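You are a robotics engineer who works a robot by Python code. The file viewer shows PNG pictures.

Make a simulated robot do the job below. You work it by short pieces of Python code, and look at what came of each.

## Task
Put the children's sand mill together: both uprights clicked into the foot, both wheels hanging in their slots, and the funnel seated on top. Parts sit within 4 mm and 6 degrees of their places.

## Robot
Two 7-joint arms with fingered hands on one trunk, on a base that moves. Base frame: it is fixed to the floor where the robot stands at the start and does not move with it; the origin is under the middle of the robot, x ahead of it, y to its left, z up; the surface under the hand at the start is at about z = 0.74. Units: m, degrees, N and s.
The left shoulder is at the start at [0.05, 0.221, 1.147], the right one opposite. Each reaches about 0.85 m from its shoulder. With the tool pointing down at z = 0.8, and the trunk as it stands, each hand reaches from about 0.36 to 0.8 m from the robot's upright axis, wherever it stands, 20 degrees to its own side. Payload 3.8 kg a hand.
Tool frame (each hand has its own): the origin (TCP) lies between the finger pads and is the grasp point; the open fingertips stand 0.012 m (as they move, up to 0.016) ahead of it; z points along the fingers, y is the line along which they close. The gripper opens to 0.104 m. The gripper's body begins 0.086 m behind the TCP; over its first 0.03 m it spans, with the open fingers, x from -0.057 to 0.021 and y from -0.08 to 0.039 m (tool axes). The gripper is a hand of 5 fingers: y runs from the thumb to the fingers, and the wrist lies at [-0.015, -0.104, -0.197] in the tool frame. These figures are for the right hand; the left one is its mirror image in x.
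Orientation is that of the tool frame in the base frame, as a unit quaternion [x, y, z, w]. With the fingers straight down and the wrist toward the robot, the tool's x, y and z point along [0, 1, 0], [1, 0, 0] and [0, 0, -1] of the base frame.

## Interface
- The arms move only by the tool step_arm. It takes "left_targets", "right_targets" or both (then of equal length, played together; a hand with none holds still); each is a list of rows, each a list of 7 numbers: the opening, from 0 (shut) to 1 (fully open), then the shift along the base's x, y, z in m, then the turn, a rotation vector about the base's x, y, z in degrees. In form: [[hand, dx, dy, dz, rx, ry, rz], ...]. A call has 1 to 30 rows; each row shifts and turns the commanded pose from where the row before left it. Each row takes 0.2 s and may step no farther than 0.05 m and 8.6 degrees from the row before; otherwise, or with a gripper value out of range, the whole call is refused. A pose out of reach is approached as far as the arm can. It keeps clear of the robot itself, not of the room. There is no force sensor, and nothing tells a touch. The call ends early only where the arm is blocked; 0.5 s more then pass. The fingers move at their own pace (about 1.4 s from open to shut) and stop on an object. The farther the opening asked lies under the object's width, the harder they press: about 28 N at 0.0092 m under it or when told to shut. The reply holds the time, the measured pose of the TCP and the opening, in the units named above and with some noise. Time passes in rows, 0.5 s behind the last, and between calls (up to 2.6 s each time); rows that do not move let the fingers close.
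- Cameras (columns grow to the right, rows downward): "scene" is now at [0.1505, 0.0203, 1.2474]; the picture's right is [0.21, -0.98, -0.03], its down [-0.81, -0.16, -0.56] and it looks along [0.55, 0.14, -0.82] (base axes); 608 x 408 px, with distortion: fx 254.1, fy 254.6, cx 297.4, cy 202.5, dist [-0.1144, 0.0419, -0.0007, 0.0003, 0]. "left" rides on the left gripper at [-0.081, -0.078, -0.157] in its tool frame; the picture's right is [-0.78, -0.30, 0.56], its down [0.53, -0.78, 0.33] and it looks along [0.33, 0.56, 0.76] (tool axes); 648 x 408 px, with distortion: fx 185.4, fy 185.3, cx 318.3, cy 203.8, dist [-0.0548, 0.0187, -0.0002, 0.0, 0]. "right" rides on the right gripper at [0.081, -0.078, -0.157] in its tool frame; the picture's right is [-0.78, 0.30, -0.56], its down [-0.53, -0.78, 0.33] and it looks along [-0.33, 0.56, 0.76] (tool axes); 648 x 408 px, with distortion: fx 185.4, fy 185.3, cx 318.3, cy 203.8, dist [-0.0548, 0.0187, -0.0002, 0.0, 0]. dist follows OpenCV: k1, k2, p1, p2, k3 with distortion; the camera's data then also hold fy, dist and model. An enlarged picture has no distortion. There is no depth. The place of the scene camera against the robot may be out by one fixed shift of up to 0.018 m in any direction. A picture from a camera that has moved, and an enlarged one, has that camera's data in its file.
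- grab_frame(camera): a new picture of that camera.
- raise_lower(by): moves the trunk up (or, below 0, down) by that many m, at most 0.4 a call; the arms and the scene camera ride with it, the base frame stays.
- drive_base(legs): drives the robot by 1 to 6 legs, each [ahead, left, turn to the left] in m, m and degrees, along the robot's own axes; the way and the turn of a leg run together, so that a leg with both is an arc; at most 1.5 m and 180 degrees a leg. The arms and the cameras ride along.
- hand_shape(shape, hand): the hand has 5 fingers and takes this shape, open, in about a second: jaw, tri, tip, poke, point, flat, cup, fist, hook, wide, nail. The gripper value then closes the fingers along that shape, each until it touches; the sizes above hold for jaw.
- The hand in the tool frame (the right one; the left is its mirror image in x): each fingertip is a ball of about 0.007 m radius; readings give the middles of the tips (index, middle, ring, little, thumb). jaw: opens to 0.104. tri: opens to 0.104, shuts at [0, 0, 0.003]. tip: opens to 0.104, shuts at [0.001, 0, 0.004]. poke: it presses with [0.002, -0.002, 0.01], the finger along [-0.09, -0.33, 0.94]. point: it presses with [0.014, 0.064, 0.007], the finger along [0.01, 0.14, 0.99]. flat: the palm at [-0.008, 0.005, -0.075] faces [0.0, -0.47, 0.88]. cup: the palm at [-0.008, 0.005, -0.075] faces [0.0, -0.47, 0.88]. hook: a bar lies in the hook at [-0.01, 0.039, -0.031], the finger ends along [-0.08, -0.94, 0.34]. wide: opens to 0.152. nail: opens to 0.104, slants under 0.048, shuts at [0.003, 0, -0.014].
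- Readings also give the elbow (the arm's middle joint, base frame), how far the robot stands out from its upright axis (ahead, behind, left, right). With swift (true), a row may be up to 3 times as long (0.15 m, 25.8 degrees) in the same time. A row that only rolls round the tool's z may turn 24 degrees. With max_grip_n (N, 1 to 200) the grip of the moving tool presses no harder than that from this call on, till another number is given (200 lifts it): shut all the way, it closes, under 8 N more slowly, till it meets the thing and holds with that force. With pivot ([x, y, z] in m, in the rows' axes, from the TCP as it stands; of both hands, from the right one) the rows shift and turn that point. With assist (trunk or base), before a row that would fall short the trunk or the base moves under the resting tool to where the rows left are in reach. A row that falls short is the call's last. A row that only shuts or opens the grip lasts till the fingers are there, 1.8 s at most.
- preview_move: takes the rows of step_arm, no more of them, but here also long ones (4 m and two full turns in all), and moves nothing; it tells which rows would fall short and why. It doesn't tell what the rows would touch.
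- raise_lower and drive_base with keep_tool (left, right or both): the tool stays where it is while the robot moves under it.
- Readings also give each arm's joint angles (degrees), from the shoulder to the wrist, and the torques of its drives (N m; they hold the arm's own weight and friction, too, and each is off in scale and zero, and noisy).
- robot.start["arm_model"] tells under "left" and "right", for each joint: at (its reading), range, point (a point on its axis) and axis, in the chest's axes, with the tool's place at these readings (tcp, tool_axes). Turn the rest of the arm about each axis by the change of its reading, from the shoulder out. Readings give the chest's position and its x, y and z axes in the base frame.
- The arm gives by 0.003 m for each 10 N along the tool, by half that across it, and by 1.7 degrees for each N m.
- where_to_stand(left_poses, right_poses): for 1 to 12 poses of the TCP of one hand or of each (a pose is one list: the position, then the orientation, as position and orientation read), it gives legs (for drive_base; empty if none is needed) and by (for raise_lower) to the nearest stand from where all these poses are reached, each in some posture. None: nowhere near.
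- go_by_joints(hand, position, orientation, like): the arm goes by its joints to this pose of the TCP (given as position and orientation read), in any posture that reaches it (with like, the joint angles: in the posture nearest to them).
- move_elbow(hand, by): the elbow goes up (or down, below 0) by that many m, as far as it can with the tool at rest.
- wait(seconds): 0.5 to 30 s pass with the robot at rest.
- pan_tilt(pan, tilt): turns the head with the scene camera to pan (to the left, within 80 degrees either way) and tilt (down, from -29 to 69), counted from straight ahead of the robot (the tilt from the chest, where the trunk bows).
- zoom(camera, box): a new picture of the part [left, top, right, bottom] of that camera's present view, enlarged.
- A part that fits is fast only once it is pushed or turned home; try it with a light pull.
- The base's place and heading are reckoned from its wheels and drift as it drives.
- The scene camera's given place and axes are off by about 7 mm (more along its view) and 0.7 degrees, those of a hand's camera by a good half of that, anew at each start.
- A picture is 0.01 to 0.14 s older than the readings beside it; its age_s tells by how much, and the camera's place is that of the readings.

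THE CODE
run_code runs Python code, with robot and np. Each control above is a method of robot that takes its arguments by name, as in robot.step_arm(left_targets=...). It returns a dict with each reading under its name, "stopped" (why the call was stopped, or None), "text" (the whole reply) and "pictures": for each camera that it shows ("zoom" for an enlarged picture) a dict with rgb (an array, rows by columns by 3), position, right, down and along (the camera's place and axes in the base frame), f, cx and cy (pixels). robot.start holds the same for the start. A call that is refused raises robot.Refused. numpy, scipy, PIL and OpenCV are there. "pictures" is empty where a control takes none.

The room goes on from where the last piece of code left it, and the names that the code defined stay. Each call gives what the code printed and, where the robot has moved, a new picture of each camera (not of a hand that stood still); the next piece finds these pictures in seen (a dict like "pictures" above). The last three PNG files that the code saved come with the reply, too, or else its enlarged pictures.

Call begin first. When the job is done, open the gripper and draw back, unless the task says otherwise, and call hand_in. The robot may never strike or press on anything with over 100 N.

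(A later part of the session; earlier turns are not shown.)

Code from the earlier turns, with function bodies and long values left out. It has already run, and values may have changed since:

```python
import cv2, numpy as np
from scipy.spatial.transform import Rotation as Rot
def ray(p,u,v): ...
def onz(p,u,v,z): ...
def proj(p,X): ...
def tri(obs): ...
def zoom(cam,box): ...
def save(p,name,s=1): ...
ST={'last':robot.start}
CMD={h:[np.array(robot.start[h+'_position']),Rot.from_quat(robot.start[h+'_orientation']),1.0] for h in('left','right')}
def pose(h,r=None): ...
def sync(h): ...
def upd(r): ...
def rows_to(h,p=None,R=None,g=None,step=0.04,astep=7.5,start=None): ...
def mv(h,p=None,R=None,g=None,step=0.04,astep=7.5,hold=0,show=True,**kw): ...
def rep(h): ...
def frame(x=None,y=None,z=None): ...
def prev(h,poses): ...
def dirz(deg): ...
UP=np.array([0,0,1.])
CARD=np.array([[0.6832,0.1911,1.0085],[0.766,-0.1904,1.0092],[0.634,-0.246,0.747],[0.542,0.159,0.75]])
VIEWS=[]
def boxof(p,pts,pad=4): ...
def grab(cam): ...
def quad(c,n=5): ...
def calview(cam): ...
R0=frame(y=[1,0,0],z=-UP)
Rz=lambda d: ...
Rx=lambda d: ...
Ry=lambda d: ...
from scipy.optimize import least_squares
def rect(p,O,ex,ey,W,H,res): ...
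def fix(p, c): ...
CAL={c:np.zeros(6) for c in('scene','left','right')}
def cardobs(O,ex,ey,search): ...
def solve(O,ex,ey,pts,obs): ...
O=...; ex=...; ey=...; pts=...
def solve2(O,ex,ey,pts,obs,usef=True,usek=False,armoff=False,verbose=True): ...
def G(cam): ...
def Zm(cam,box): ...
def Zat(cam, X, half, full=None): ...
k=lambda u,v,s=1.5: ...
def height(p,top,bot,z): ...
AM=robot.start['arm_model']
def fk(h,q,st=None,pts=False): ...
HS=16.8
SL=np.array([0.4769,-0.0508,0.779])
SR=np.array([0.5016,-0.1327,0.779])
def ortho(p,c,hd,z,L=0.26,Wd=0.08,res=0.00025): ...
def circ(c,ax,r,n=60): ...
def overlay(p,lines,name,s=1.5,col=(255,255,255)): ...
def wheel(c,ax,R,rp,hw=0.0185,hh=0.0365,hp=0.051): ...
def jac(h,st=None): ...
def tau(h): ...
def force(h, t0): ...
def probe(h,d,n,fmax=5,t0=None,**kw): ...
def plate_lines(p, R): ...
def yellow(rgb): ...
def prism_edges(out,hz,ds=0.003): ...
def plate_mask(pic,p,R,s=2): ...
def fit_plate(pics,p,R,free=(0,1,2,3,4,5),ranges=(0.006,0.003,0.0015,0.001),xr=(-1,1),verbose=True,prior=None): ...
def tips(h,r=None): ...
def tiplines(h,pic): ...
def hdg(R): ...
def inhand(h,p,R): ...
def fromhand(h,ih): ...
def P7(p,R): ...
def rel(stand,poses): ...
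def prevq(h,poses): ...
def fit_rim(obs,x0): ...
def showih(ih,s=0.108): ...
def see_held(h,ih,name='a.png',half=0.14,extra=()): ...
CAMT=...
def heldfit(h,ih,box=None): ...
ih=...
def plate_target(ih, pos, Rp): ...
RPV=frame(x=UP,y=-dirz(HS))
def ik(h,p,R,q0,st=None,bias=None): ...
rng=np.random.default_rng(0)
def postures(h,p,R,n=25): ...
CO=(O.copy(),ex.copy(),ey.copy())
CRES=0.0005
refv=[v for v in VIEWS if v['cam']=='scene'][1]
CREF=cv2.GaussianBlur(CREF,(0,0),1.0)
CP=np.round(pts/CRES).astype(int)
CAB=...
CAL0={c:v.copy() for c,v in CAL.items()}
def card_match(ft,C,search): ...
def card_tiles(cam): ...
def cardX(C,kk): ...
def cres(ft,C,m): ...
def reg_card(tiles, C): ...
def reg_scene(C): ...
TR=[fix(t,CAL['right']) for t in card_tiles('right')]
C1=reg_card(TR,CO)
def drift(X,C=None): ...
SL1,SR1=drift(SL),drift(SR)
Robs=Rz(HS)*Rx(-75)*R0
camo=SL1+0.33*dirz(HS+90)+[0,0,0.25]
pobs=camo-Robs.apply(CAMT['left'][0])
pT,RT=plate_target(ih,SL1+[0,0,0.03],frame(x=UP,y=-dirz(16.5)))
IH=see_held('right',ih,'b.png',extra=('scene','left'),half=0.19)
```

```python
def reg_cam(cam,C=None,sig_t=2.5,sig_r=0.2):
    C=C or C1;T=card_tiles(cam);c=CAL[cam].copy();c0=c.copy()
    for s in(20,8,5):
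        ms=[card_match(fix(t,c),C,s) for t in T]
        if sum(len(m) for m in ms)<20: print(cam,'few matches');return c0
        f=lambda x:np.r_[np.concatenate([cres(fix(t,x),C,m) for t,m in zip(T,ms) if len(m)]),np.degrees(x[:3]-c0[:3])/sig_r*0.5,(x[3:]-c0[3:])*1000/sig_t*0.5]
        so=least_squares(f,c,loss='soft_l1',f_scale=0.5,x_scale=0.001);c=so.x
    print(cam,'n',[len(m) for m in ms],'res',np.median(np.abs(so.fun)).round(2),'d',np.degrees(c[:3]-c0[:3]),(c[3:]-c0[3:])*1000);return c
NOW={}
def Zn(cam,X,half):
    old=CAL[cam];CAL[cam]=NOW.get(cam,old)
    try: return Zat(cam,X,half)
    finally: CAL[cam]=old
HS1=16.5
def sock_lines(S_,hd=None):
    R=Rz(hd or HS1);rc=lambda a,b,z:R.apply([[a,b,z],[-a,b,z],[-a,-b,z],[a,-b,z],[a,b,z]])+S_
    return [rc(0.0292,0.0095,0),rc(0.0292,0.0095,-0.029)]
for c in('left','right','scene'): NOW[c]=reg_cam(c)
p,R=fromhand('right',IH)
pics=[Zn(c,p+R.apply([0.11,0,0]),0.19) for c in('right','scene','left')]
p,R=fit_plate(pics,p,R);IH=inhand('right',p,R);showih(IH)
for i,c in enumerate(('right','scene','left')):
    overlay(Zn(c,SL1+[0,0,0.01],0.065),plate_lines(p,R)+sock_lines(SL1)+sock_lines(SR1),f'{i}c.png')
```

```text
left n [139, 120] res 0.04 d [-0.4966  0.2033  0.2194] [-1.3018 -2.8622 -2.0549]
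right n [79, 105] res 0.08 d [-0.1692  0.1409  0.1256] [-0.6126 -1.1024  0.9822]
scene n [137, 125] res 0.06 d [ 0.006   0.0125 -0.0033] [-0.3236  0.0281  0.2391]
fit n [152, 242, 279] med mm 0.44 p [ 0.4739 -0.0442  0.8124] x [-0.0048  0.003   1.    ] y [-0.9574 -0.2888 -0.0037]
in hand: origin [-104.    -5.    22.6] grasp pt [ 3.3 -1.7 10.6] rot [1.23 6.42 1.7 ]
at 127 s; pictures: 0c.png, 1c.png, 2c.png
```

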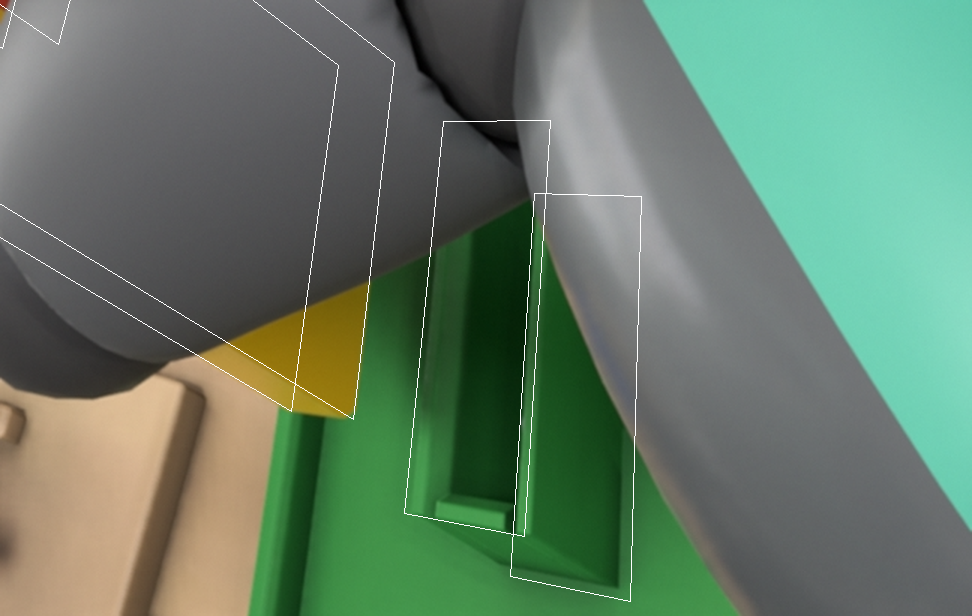

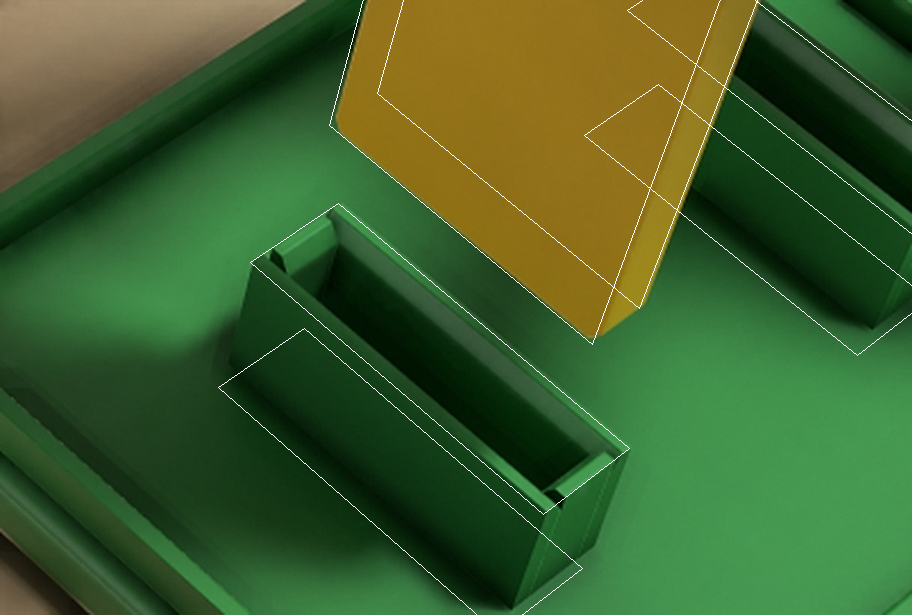

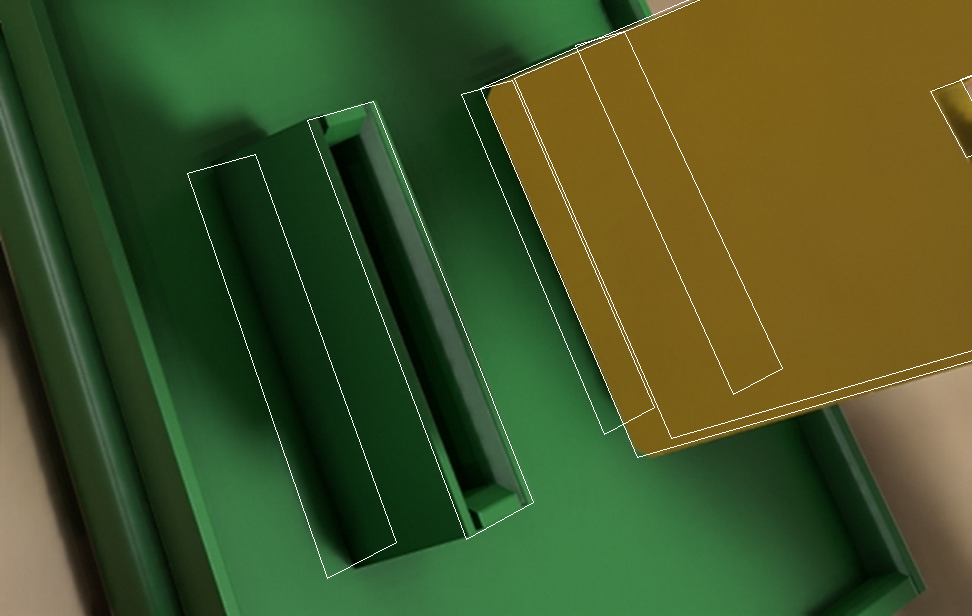

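```python
def look_plate(S_,regs=('right',),cams=('right','scene','left'),show=True,h='right'):
    global IH
    for c in regs: NOW[c]=reg_cam(c)
    p,R=fromhand(h,IH)
    pics=[Zn(c,p+R.apply([0.11,0,0]),0.19) for c in cams];close=[Zn(c,S_+[0,0,0.005],0.055) for c in cams]
    xr=(max(-1,S_[2]-p[2]+0.006),1) if p[2]<S_[2] else (-1,1)
    p,R=fit_plate(pics+close,p,R,xr=xr);IH=inhand(h,p,R);showih(IH)
    Rs=Rz(HS1);print('end vs socket (long,thick,z) mm',np.round(Rs.inv().apply(p-S_)*1000,1),'rot err',np.round(Rs.inv().apply((R*frame(x=UP,y=-dirz(HS1)).inv()).as_rotvec(degrees=True)),2))
    if show:
        for i,Z in enumerate(close): overlay(Z,plate_lines(p,R)+sock_lines(S_)[:1],f'{i}c.png')
    return p,R
def servo(h,p,R,pt,Rt,**kw):
    # move the held thing from (p,R) to (pt,Rt), relative to the present command
    dR=Rt*R.inv();ph=pose(h)[0];new=pt+dR.apply(ph-p)
    return mv(h,CMD[h][0]+(new-ph),dR*CMD[h][1],**kw)
RPV=frame(x=UP,y=-dirz(HS1))
servo('right',p,R,SL1+[0,0,0.004],RPV,step=0.006,hold=2)
p,R=look_plate(SL1)
```

```text
right p [ 0.4786 -0.0547  0.8897] err mm [-2.4  1.3  1.4] rot err [-0.25 -0.22  0.14] w 0.0371 q [146.2, 123.0, -142.6, 97.7, 155.3, -68.8, -14.6] t 128.2
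right n [85, 97] res 0.07 d [-0.0949  0.1443  0.1427] [-2.1773 -0.1945 -0.7375]
fit n [161, 247, 356, 16, 50, 54] med mm 0.45 p [ 0.4749 -0.0463  0.7844] x [-0.0008  0.0033  1.    ] y [-0.956  -0.2935  0.0002]
in hand: origin [-103.4   -4.5   21.5] grasp pt [ 3.8 -1.2  9. ] rot [1.52 6.66 1.65]
end vs socket (long,thick,z) mm [-0.7 -0.4  4.7] rot err [-0.19  0.01  0.57]
at 128 s; pictures: scene, right, 0c.png, 1c.png, 2c.png
```

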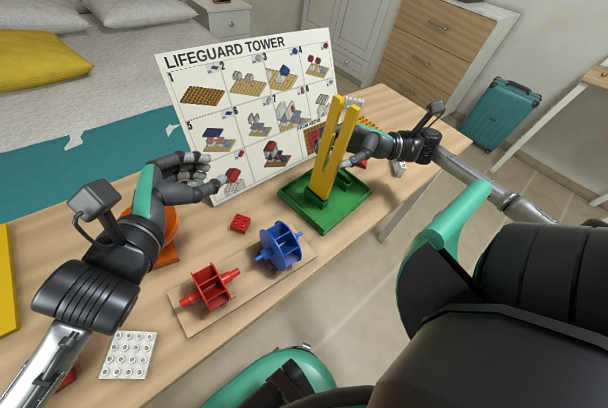

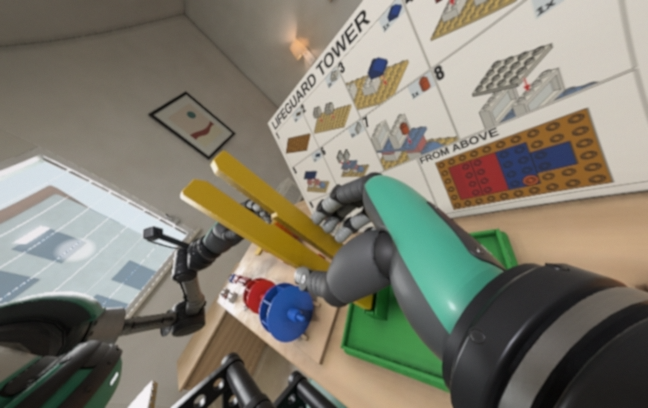

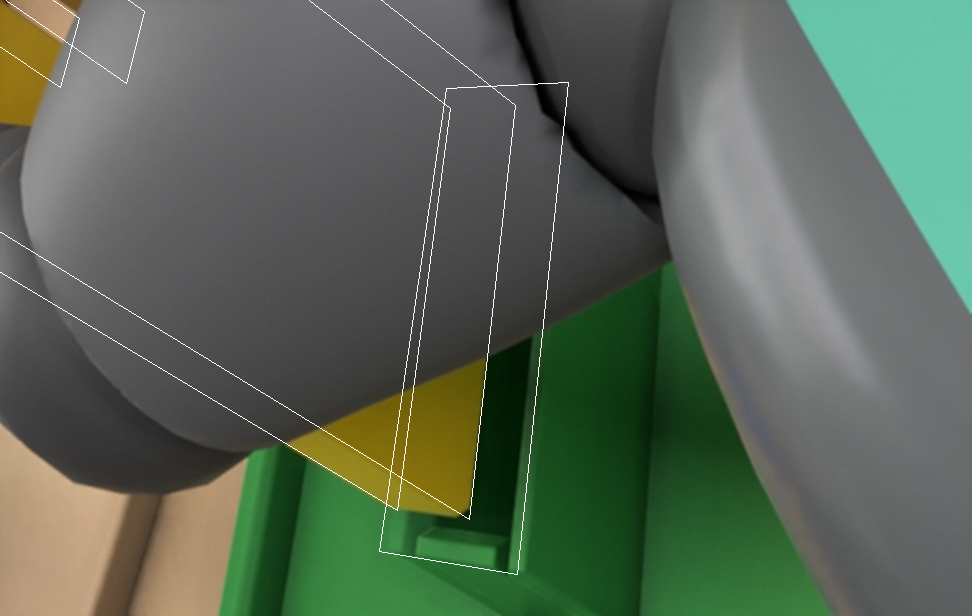

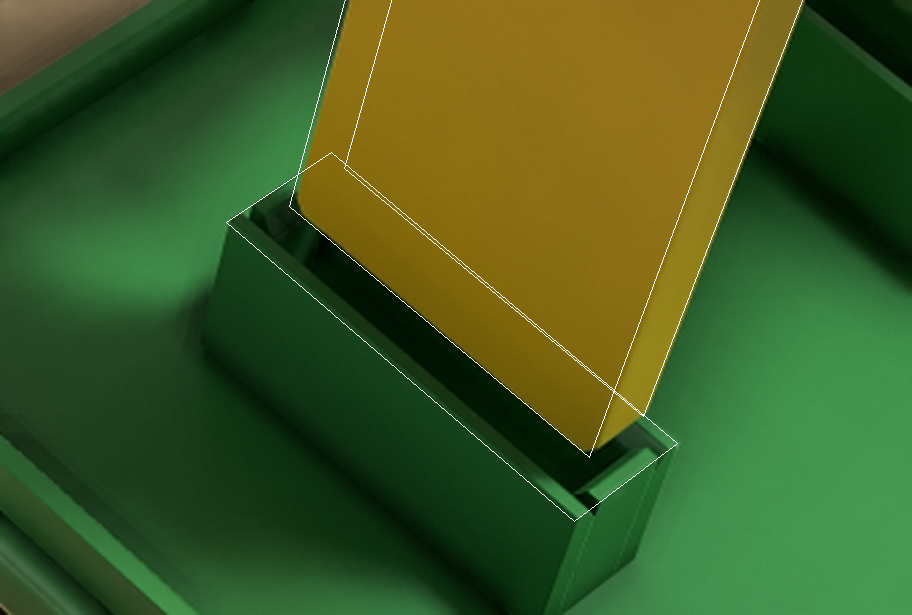

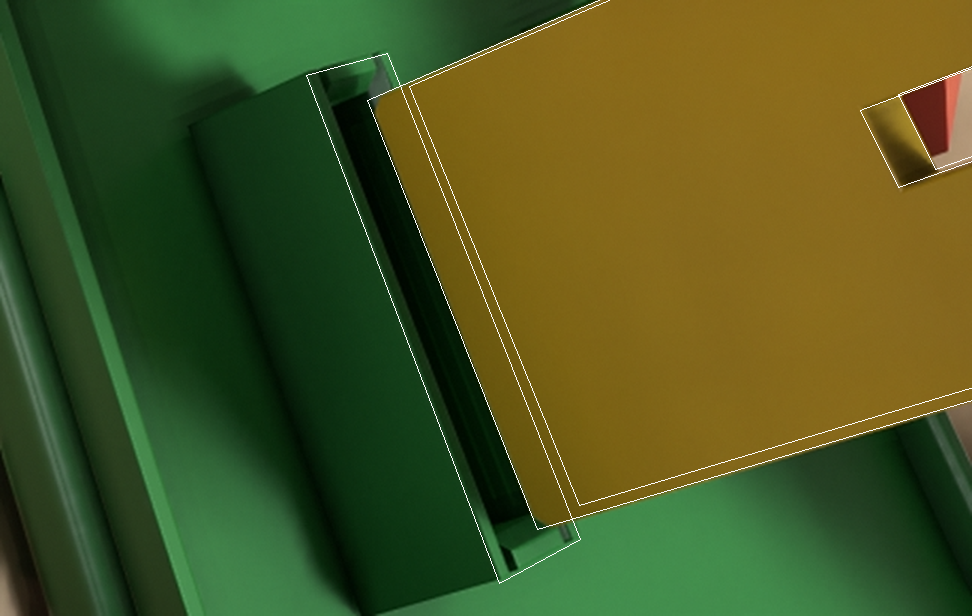

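```python
mv('right',CMD['right'][0]+Rz(HS1).apply([0.0007,0.0003,-0.002]))
t0=probe('right',[0,0,-0.003],6,4)
rep('right')
p,R=look_plate(SL1)
```

```text
right p [ 0.4794 -0.0556  0.8875] err mm [-2.2 -0.1  1.2] rot err [-0.25 -0.22  0.14] w 0.0371 q [146.3, 122.9, -142.9, 97.5, 155.3, -68.9, -14.8] t 128.9
cmd [ 0.4816 -0.0555  0.8833] err [-0.8 -0.6  0.2] rot [ 0.  -0.2  0.1] F [0. 0. 0.] w 0.037
cmd [ 0.4816 -0.0555  0.8803] err [-1.8 -1.1  1.5] rot [-0.1 -0.2  0. ] F [-0.1 -0.4 -0.4] w 0.037
cmd [ 0.4816 -0.0555  0.8773] err [-1.   0.3 -0.6] rot [-0.1 -0.2  0. ] F [0.3 0.  0.1] w 0.037
cmd [ 0.4816 -0.0555  0.8743] err [-1.5 -0.9  0. ] rot [-0.1 -0.3 -0. ] F [0.2 0.1 0. ] w 0.037
cmd [ 0.4816 -0.0555  0.8713] err [-2.9 -1.   3.6] rot [-0.1 -0.1  0.1] F [-1.  -0.8 -0.4] w 0.037
cmd [ 0.4816 -0.0555  0.8683] err [-1.8  0.3  2.4] rot [-0.  -0.4  0.1] F [-0.6  0.4  0.1] w 0.037
right p [ 0.4798 -0.0552  0.8707] err mm [-1.8  0.3  2.4] rot err [-0.05 -0.37  0.09] w 0.037 q [149.2, 123.9, -146.3, 95.6, 154.0, -69.6, -16.2] t 132.4
right n [89, 90] res 0.06 d [-0.1629  0.2566  0.0014] [-2.5442 -1.4145  0.0379]
fit n [153, 218, 365, 7, 35, 56] med mm 0.4 p [ 0.4759 -0.0467  0.766 ] x [-0.0076  0.0044  1.    ] y [-0.9582 -0.2861 -0.0061]
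in hand: origin [-102.8   -4.9   21.3] grasp pt [ 4.5 -2.   9.4] rot [1.13 6.34 1.51]
end vs socket (long,thick,z) mm [  0.1  -1.1 -13.7] rot err [-0.37 -0.35  0.12]
at 132 s; pictures: scene, right, 0c.png, 1c.png, 2c.png
```

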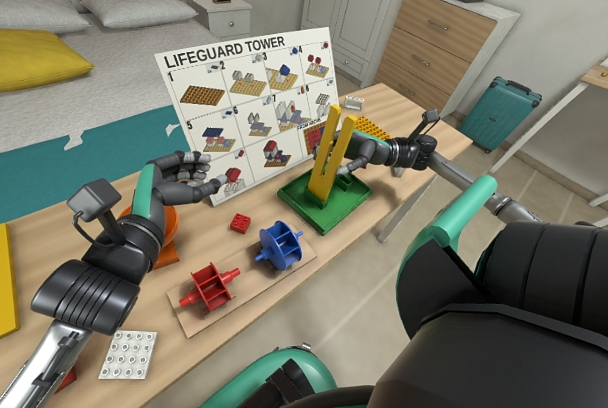

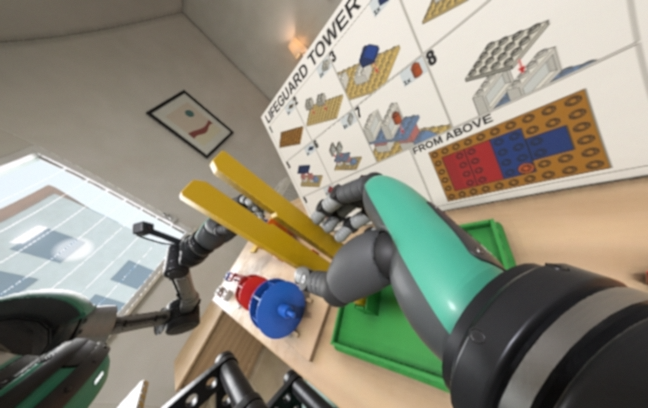

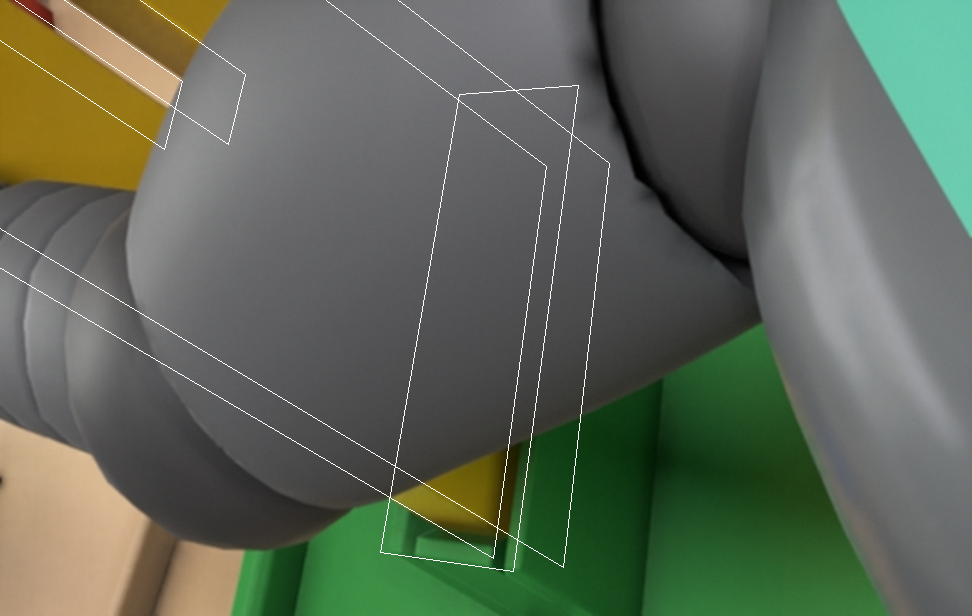

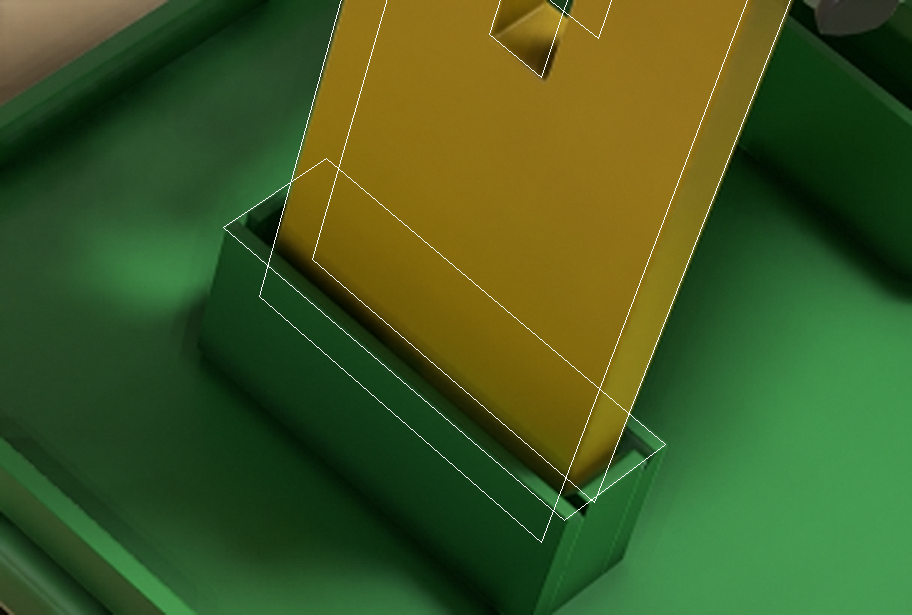

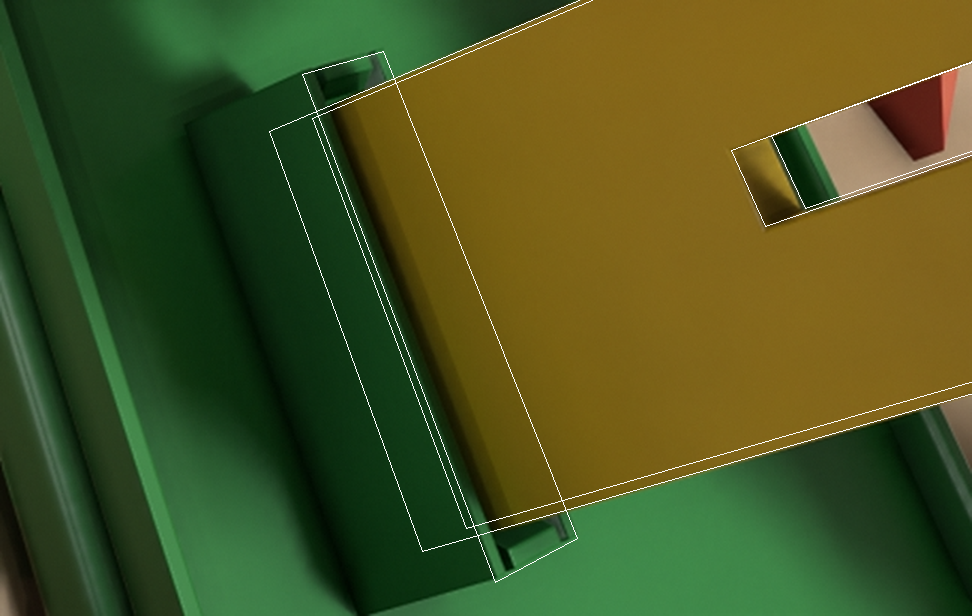

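```python
t0=probe('right',[0,0,-0.002],9,6,t0=tau('right'))
rep('right')
p,R=look_plate(SL1,show=False)
```

```text
cmd [ 0.4816 -0.0555  0.8663] err [-1.6  0.1  1.3] rot [-0.1 -0.2  0.2] F [1.  1.2 0.1] w 0.037
cmd [ 0.4816 -0.0555  0.8643] err [-1.4  0.6  1.4] rot [-0.1 -0.2  0.2] F [ 1.3  2.5 -0.4] w 0.037
cmd [ 0.4816 -0.0555  0.8623] err [-0.8  0.6  1. ] rot [-0.1 -0.2  0.2] F [ 1.8  3.3 -0.2] w 0.037
cmd [ 0.4816 -0.0555  0.8603] err [-0.7 -0.1  0.9] rot [-0.1 -0.2  0.2] F [2.  3.4 0.1] w 0.037
cmd [ 0.4816 -0.0555  0.8583] err [-0.6  0.9  2.8] rot [-0.1 -0.2  0.2] F [ 1.2  3.4 -1. ] w 0.037
cmd [ 0.4816 -0.0555  0.8563] err [-0.3  0.6  3.7] rot [ 0.  -0.4  0.2] F [ 2.1  2.7 -5.3] w 0.0371
cmd [ 0.4816 -0.0555  0.8543] err [-0.2  0.5  5.2] rot [ 0.1 -0.8  0.1] F [ 2.9  1.2 -8.6] w 0.0371
right p [ 0.4814 -0.055   0.8595] err mm [-0.2  0.5  5.2] rot err [ 0.12 -0.81  0.13] w 0.0371 q [162.6, 135.4, -146.8, 93.5, 138.3, -76.8, -7.8] t 136.3
right n [90, 85] res 0.06 d [-0.0765  0.2551  0.1039] [-2.2011 -1.3881  0.117 ]
fit n [151, 213, 369, 9, 37, 70] med mm 0.38 p [ 0.4759 -0.0462  0.7564] x [-0.0005  0.0079  1.    ] y [-0.9553 -0.2955  0.0018]
in hand: origin [-101.    -7.2   21.8] grasp pt [ 6.2 -2.6 10.1] rot [1.71 6.23 2.4 ]
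end vs socket (long,thick,z) mm [  0.2  -0.6 -23.3] rot err [-0.44  0.1   0.69]
at 136 s; pictures: scene, right, 397_zoom.png, 399_zoom.png, 401_zoom.png
```

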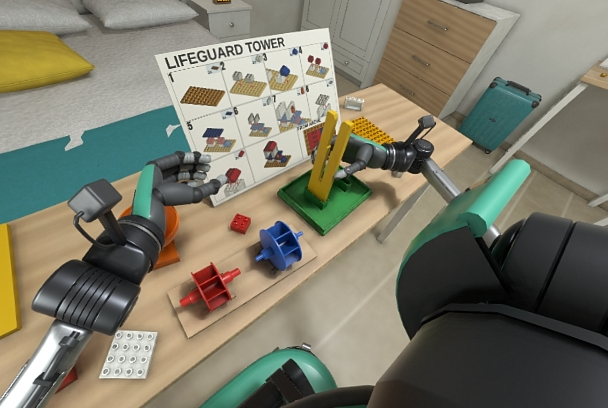

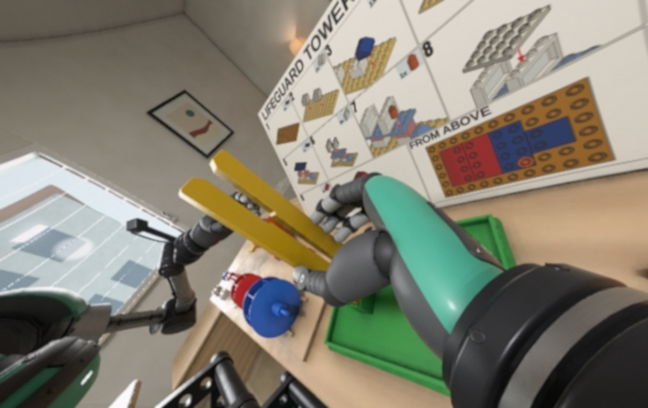

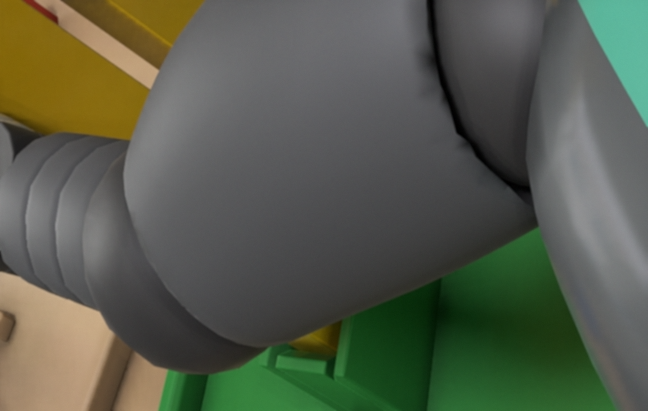

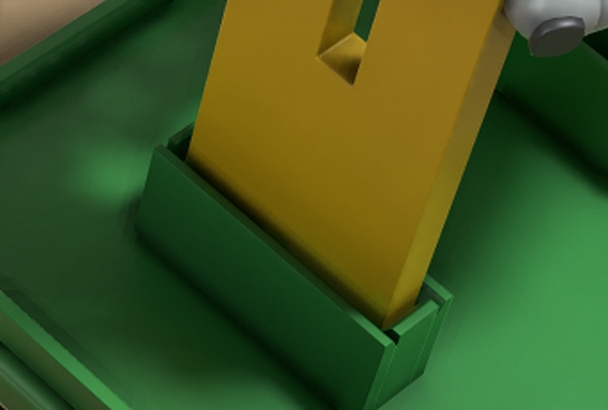

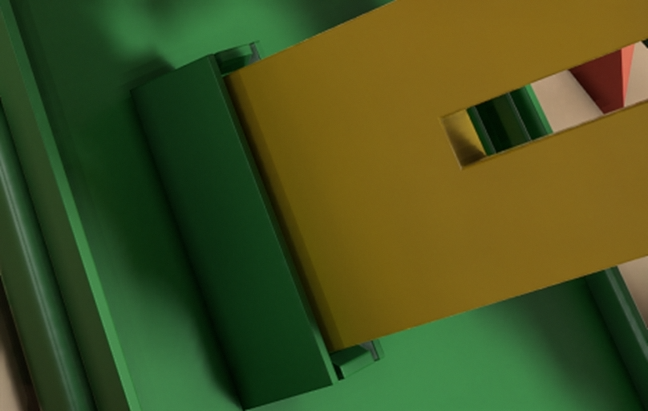

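```python
print(prevq('right',[(CMD['right'][0]+[0,0,-0.01],CMD['right'][1])]))
for i in range(5):
    probe('right',[0,0,-0.002],1,25,t0=t0)
    F=force('right',t0)
    Zs=Zn('scene',SL1+[0,0,0.1],0.19);Zl=Zn('left',SL1+[0,0,0.1],0.19)
    p,R=fit_plate([Zs,Zl],p,R,xr=(0.035,1),verbose=False);print('  depth',(p[2]-SL1[2])*1000,ST['last']['right_joint angles'])
    if F[2]<-22 or ST['last'].get('stopped'): break
IH=inhand('right',p,R);showih(IH)
```

```text
every row is in reach
cmd [ 0.4816 -0.0555  0.8523] err [-0.6  0.3  7.6] rot [ 0.2 -0.9  0.1] F [  1.4   2.4 -12.6] w 0.0373
  depth -23.365343924552697 [163.4, 136.3, -146.5, 93.5, 137.4, -77.5, -7.3]
cmd [ 0.4816 -0.0555  0.8503] err [-0.7  0.2  9.3] rot [ 0.3 -1.   0.1] F [  0.6   1.8 -13.9] w 0.0367
  depth -22.91408931084893 [164.1, 137.1, -146.4, 93.3, 136.5, -78.0, -6.9]
cmd [ 0.4816 -0.0555  0.8483] err [-0.8  1.   9.3] rot [ 0.4 -1.3 -0. ] F [  1.4   2.7 -17.1] w 0.0374
  depth -21.24966024565267 [164.4, 137.2, -146.6, 93.0, 136.5, -78.2, -7.3]
cmd [ 0.4816 -0.0555  0.8463] err [-1.7  0.2 10. ] rot [ 0.6 -1.5 -0.1] F [  2.8   3.9 -17.4] w 0.0373
  depth -22.086083728040883 [165.5, 138.5, -146.3, 92.8, 135.1, -79.1, -6.8]
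cmd [ 0.4816 -0.0555  0.8443] err [-1.8 -0.  11. ] rot [ 0.6 -1.5  0.2] F [  1.8   3.5 -19.1] w 0.0377
  depth -22.826528867122555 [165.6, 138.5, -146.4, 92.5, 135.1, -79.2, -7.1]
in hand: origin [-96.1  -7.9  23.7] grasp pt [11.1 -1.6 11.7] rot [1.57 6.44 3.25]
at 139 s; pictures: scene, right, 423_zoom.png, 426_zoom.png, 428_zoom.png
```

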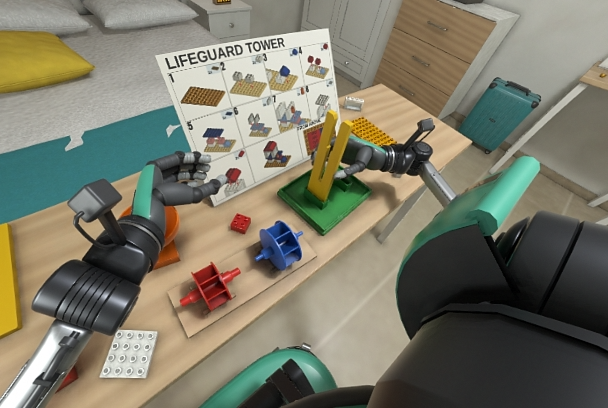

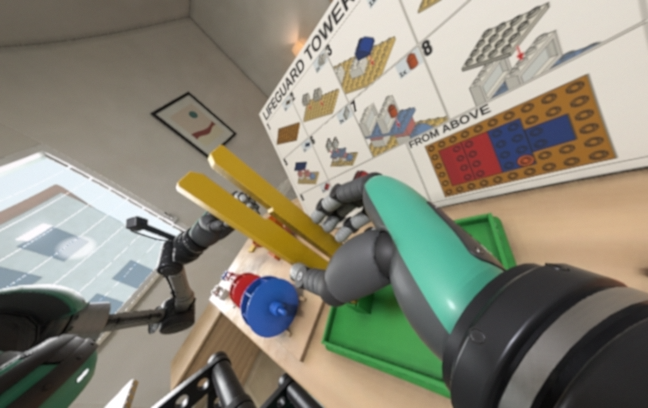

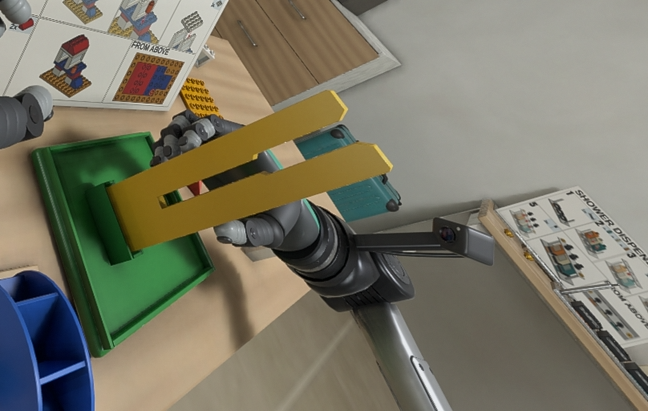

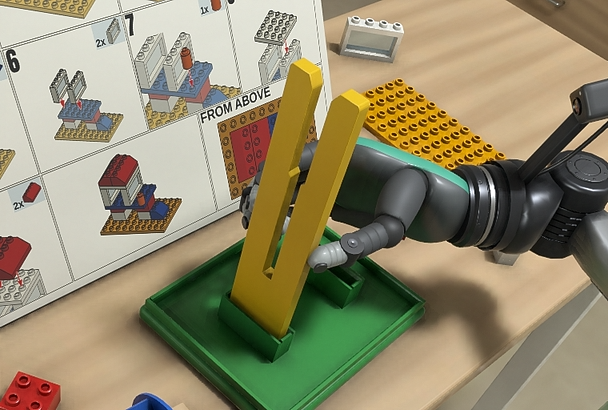

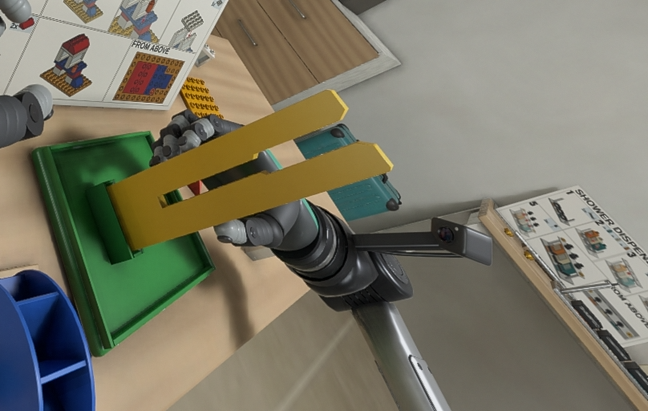

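```python
BX={c:boxof(G(c),np.vstack(sock_lines(SL1)+[SL1+[0,0,0.06],SL1+[-0.09,0.03,-0.04]]),6) for c in('scene','left')}
def snap(): return {c:zoom(c,BX[c])['rgb'] for c in BX}
s0=snap()
probe('right',[0,0,0.004],3,99,t0=t0)
s1=snap()
probe('right',[0,0,0.002],4,6,t0=t0)
s2=snap()
for c in BX: save(np.vstack([s1[c],s2[c]]),c+'.png',1.2)
```

```text
cmd [ 0.4816 -0.0555  0.8483] err [-1.7  0.1  7.4] rot [ 0.4 -1.3 -0. ] F [  1.3   3.1 -12.7] w 0.0377
cmd [ 0.4816 -0.0555  0.8523] err [-0.3  0.3  4.6] rot [ 0.3 -1.   0.1] F [ 2.9  4.2 -6.7] w 0.0374
cmd [ 0.4816 -0.0555  0.8563] err [-0.7  0.3  1.4] rot [ 0.  -0.5  0. ] F [ 2.6  4.7 -2.6] w 0.0373
cmd [ 0.4816 -0.0555  0.8583] err [-0.6  0.2 -0.2] rot [-0.  -0.6  0.2] F [2.3 4.1 0. ] w 0.0368
cmd [ 0.4816 -0.0555  0.8603] err [-0.4  0.2  0.8] rot [ 0.1 -0.4 -0. ] F [1.4 4.5 2.5] w 0.0371
cmd [ 0.4816 -0.0555  0.8623] err [-1.4  0.3  2. ] rot [ 0.2 -0.3  0.1] F [1.1 3.2 2.7] w 0.0373
cmd [ 0.4816 -0.0555  0.8643] err [-1.7  0.1  1.3] rot [ 0.2 -0.3  0. ] F [1.8 4.1 3. ] w 0.0373
at 143 s; pictures: scene, right, scene.png, left.png
```

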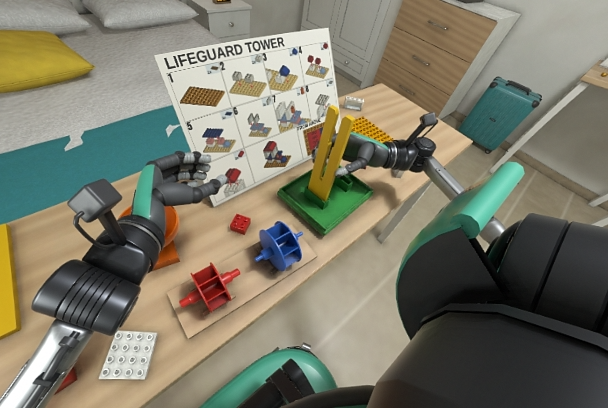

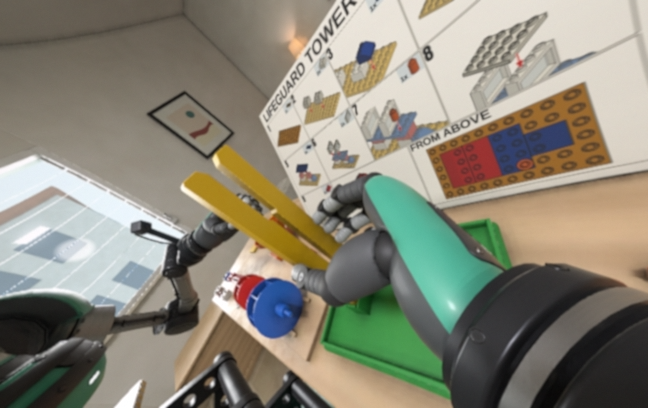

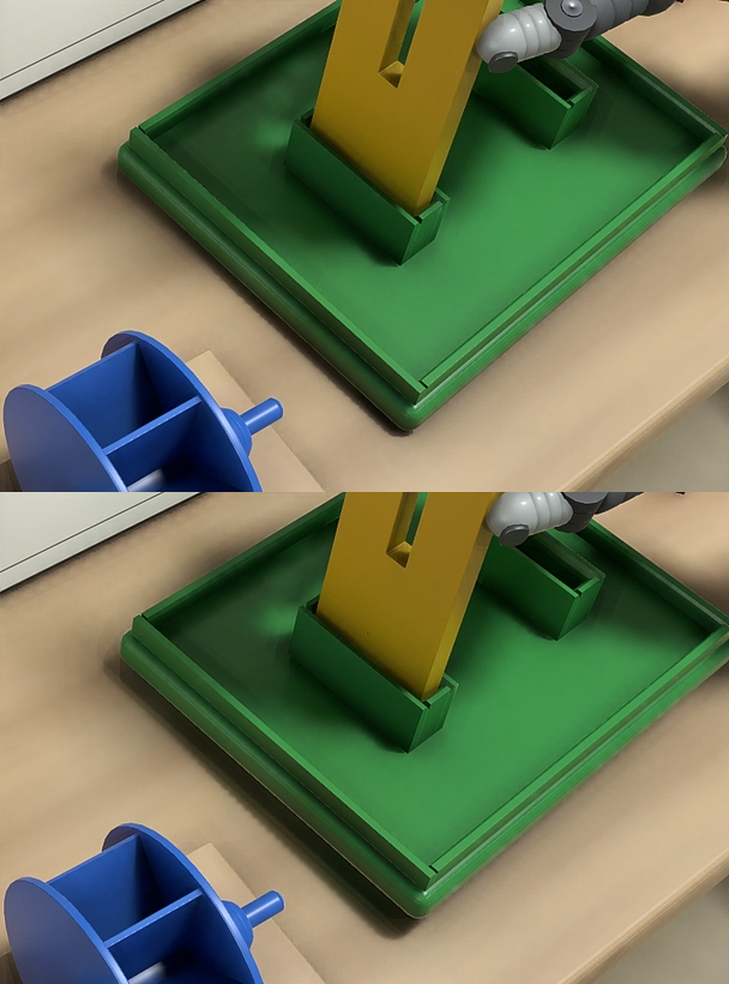

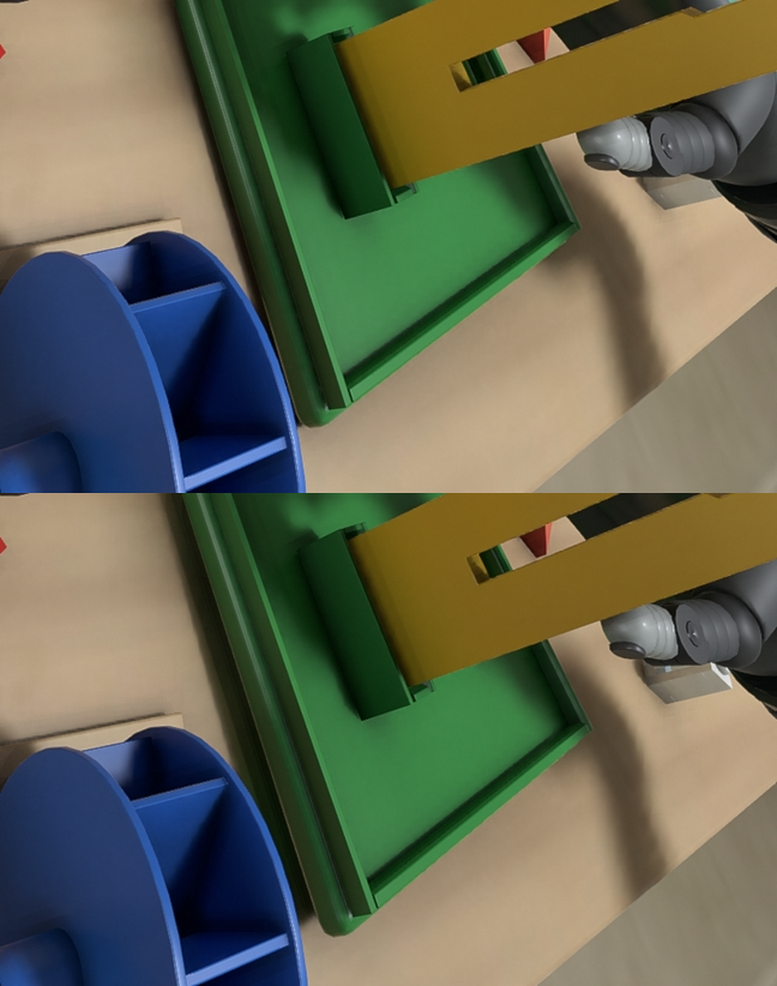

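```python
Zs=fix(zoom('scene',BX['scene']),NOW['scene']);Zl=fix(zoom('left',BX['left']),NOW['left'])
def track(a,b,u,v,r=14,s=30):
    ga=cv2.cvtColor(a,cv2.COLOR_RGB2GRAY).astype(np.float32);gb=cv2.cvtColor(b,cv2.COLOR_RGB2GRAY).astype(np.float32);u,v=int(u),int(v)
    T=ga[v-r:v+r+1,u-r:u+r+1];x0,y0=max(0,u-r-s),max(0,v-r-s);c=cv2.matchTemplate(gb[y0:v+r+s+1,x0:u+r+s+1],T,cv2.TM_CCOEFF_NORMED);_,mx,_,(i,j)=cv2.minMaxLoc(c)
    di=0.5*(c[j,i-1]-c[j,i+1])/(c[j,i-1]-2*c[j,i]+c[j,i+1]);dj=0.5*(c[j-1,i]-c[j+1,i])/(c[j-1,i]-2*c[j,i]+c[j+1,i])
    return np.array([x0+i+di+r,y0+j+dj+r]),np.array([u,v]),mx
for n,(a,b) in dict(sockL_near=((421,217),(391,197)),slot=((392,80),(462,85)),frontleft=((422,392),(346,400))).items():
    A,A0,m1=track(s1['scene'],s2['scene'],a[0]/1.2,a[1]/1.2);B,B0,m2=track(s1['left'],s2['left'],b[0]/1.2,b[1]/1.2)
    X0,_=tri([(Zs,*A0),(Zl,*B0)]);X1,_=tri([(Zs,*A),(Zl,*B)]);print(n,X0,(X1-X0)*1000,round(m1,2),round(m2,2))
def lift(Z,a,b,u,v,z):
    A,A0,m=track(a,b,u/1.2,v/1.2);X=onz(Z,*A0,z);d=proj(Z,X+[0,0,0.001])[0]-A0;return X,(A-A0)@d/(d@d),m
print('R socket',lift(Zs,s1['scene'],s2['scene'],572,102,0.78));print('L socket',lift(Zs,s1['scene'],s2['scene'],421,217,0.78));print('slot',lift(Zs,s1['scene'],s2['scene'],392,80,0.823))
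print('front right',lift(Zl,s1['left'],s2['left'],572,226,0.762));print('front left',lift(Zl,s1['left'],s2['left'],346,400,0.762))
```

```text
sockL_near [ 0.4506 -0.0518  0.775 ] [-3.3208  1.0346  8.5338] 0.96 0.97
slot [ 0.4731 -0.0405  0.8268] [-1.4461 -0.3289  6.91  ] 0.88 0.93
frontleft [ 0.3972 -0.0232  0.761 ] [-3.7917  1.155  10.6107] 0.92 0.98
R socket (array([ 0.472 , -0.1304,  0.78  ]), np.float64(2.994463365226846), 0.9540358781814575)
L socket (array([ 0.4479, -0.0488,  0.78  ]), np.float64(5.006193217895393), 0.9643606543540955)
slot (array([ 0.4754, -0.0428,  0.823 ]), np.float64(6.336964131893746), 0.8819391131401062)
front right (array([ 0.4485, -0.1906,  0.762 ]), np.float64(4.805587523752655), 0.9525163173675537)
front left (array([ 0.3977, -0.023 ,  0.762 ]), np.float64(10.049648197649562), 0.977002739906311)
at 143 s; pictures: 446_zoom.png, 447_zoom.png
```

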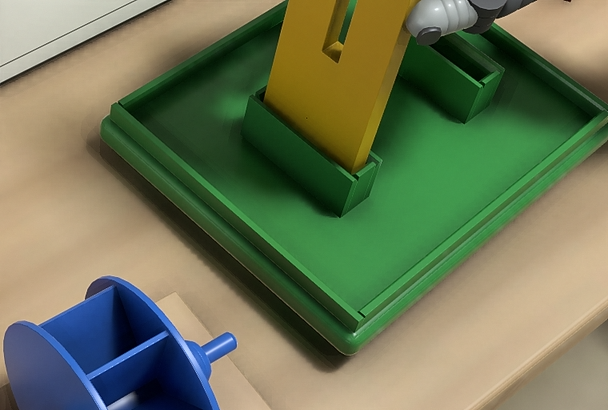

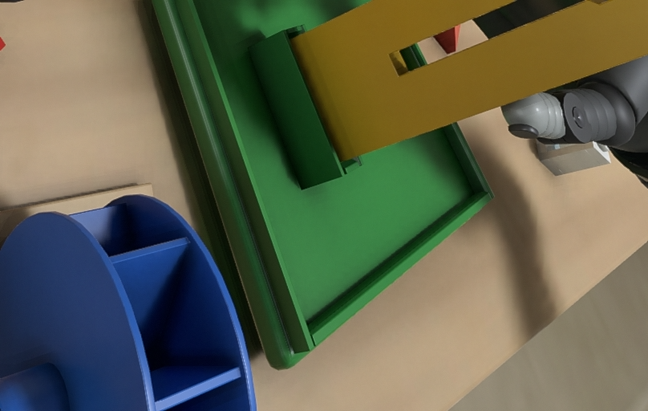

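```python
obsF=[]
for Z,a,b,L in((Zs,s1['scene'],s2['scene'],[(572,102,.78),(421,217,.78),(305,122,.78),(422,392,.762),(140,138,.762),(403,262,.757),(552,146,.757),(712,140,.762)]),(Zl,s1['left'],s2['left'],[(572,226,.762),(346,400,.762),(391,197,.78),(333,35,.78),(347,216,.757)])):
    for u,v,z in L:
        try: A,A0,m=track(a,b,u/1.2,v/1.2,r=12,s=26)
        except Exception as e: continue
        if m>0.88: obsF.append((Z,onz(Z,*A0,z),A))
f=lambda x:np.concatenate([proj(Z,Rot.from_rotvec(x[3:]).apply(X-SL1)+SL1+x[:3])[0]-A for Z,X,A in obsF])
so=least_squares(f,np.zeros(6),x_scale=.001,loss='soft_l1');print(len(obsF),'foot shift',so.x[:3]*1000,'rot (long,thick,z)',Rz(-HS1).apply(np.degrees(so.x[3:])),np.round(so.fun,1))
p,R=look_plate(SL1,show=False)
```

```text
12 foot shift [-3.2176  0.8952  7.4716] rot (long,thick,z) [1.8319 1.4545 0.0339] [ 0.3 -0.1  0.2 -0.1 -0.2  0.1 -0.2 -0.2  0.  -0.2 -0.1  0.3 -0.   0.  -0.1 -0.2 -0.1  0.   0.1 -0.1 -0.3  0.2  0.2  0.2]
right n [91, 87] res 0.06 d [-0.1466  0.2077  0.1459] [-1.4866 -1.4943  0.4628]
fit n [146, 214, 352, 6, 37, 72] med mm 0.44 p [ 0.4738 -0.0463  0.7636] x [ 0.0308 -0.0041  0.9995] y [-0.9575 -0.2871  0.0283]
in hand: origin [-100.1   -6.9   21.7] grasp pt [ 6.9 -0.2  8.4] rot [1.33 7.13 3.47]
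end vs socket (long,thick,z) mm [ -1.8  -0.1 -16.2] rot err [0.73 1.63 0.18]
at 143 s; pictures: 458_zoom.png, 460_zoom.png, 462_zoom.png
```

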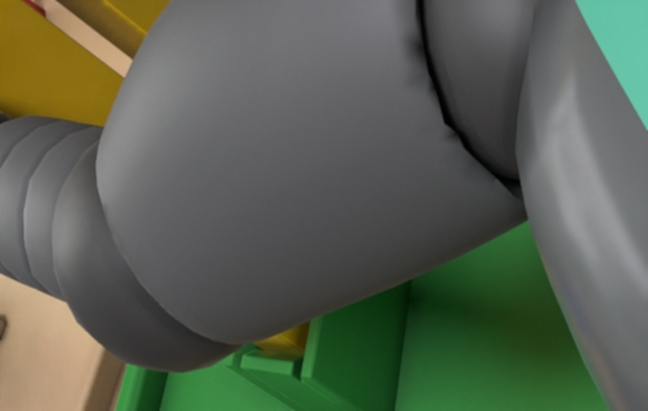

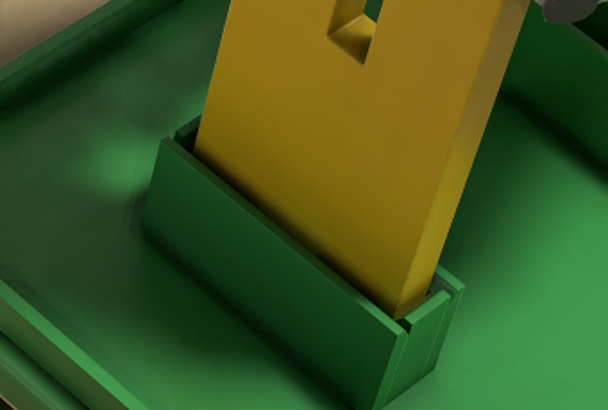

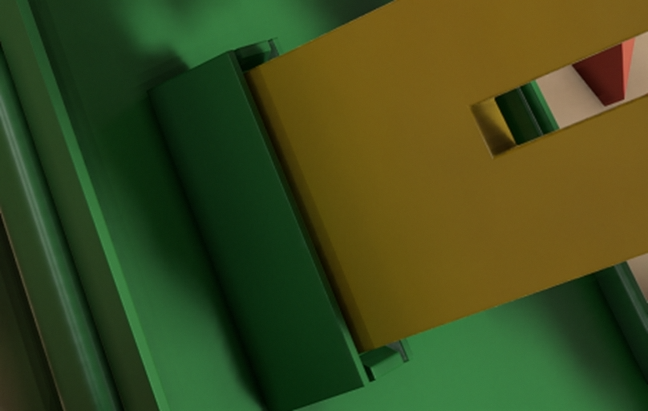

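```python
probe('right',[0,0,-0.003],3,5,t0=t0)
mv('right',g=0.75,hold=1)
zt=CMD['right'][1].apply([0,0,1.]);zt[2]=0
print(prevq('right',[(CMD['right'][0]-0.03*zt+[0,0,0.03],CMD['right'][1]),(CMD['right'][0]-0.05*zt+[0,0,0.15],CMD['right'][1])]))
mv('right',CMD['right'][0]-0.03*zt+[0,0,0.03],step=0.008)
mv('right',CMD['right'][0]-0.02*zt+[0,0,0.12],step=0.02,hold=1)
```

```text
cmd [ 0.4816 -0.0555  0.8613] err [-2.1 -0.   1.3] rot [ 0.2 -0.3  0.1] F [2.  2.4 1.3] w 0.0372
cmd [ 0.4816 -0.0555  0.8583] err [-3.4  0.4  1.5] rot [ 0.4 -0.4  0. ] F [ 2.9  1.  -1.1] w 0.037
cmd [ 0.4816 -0.0555  0.8553] err [-2.7  1.1  3.7] rot [ 0.4 -0.9  0.1] F [ 5.1  1.7 -5.6] w 0.037
right p [ 0.481  -0.0558  0.8554] err mm [-0.6 -0.3  0.1] rot err [ 0.21 -0.16  0.15] w 0.0771 q [162.0, 135.2, -147.0, 93.5, 138.6, -76.4, -7.9] t 146.1
every row is in reach
right p [ 0.4889 -0.0848  0.8861] err mm [-0.5 -0.6  0.8] rot err [ 0.21 -0.16  0.15] w 0.0771 q [161.2, 130.5, -143.6, 90.2, 142.5, -78.9, -6.4] t 147.7
right p [ 0.4939 -0.1043  1.0048] err mm [-0.8 -0.9 -0.5] rot err [ 0.08 -0.06  0.14] w 0.0771 q [154.2, 122.2, -127.3, 94.7, 149.3, -78.6, 6.4] t 149.5
at 150 s; pictures: scene, right
```

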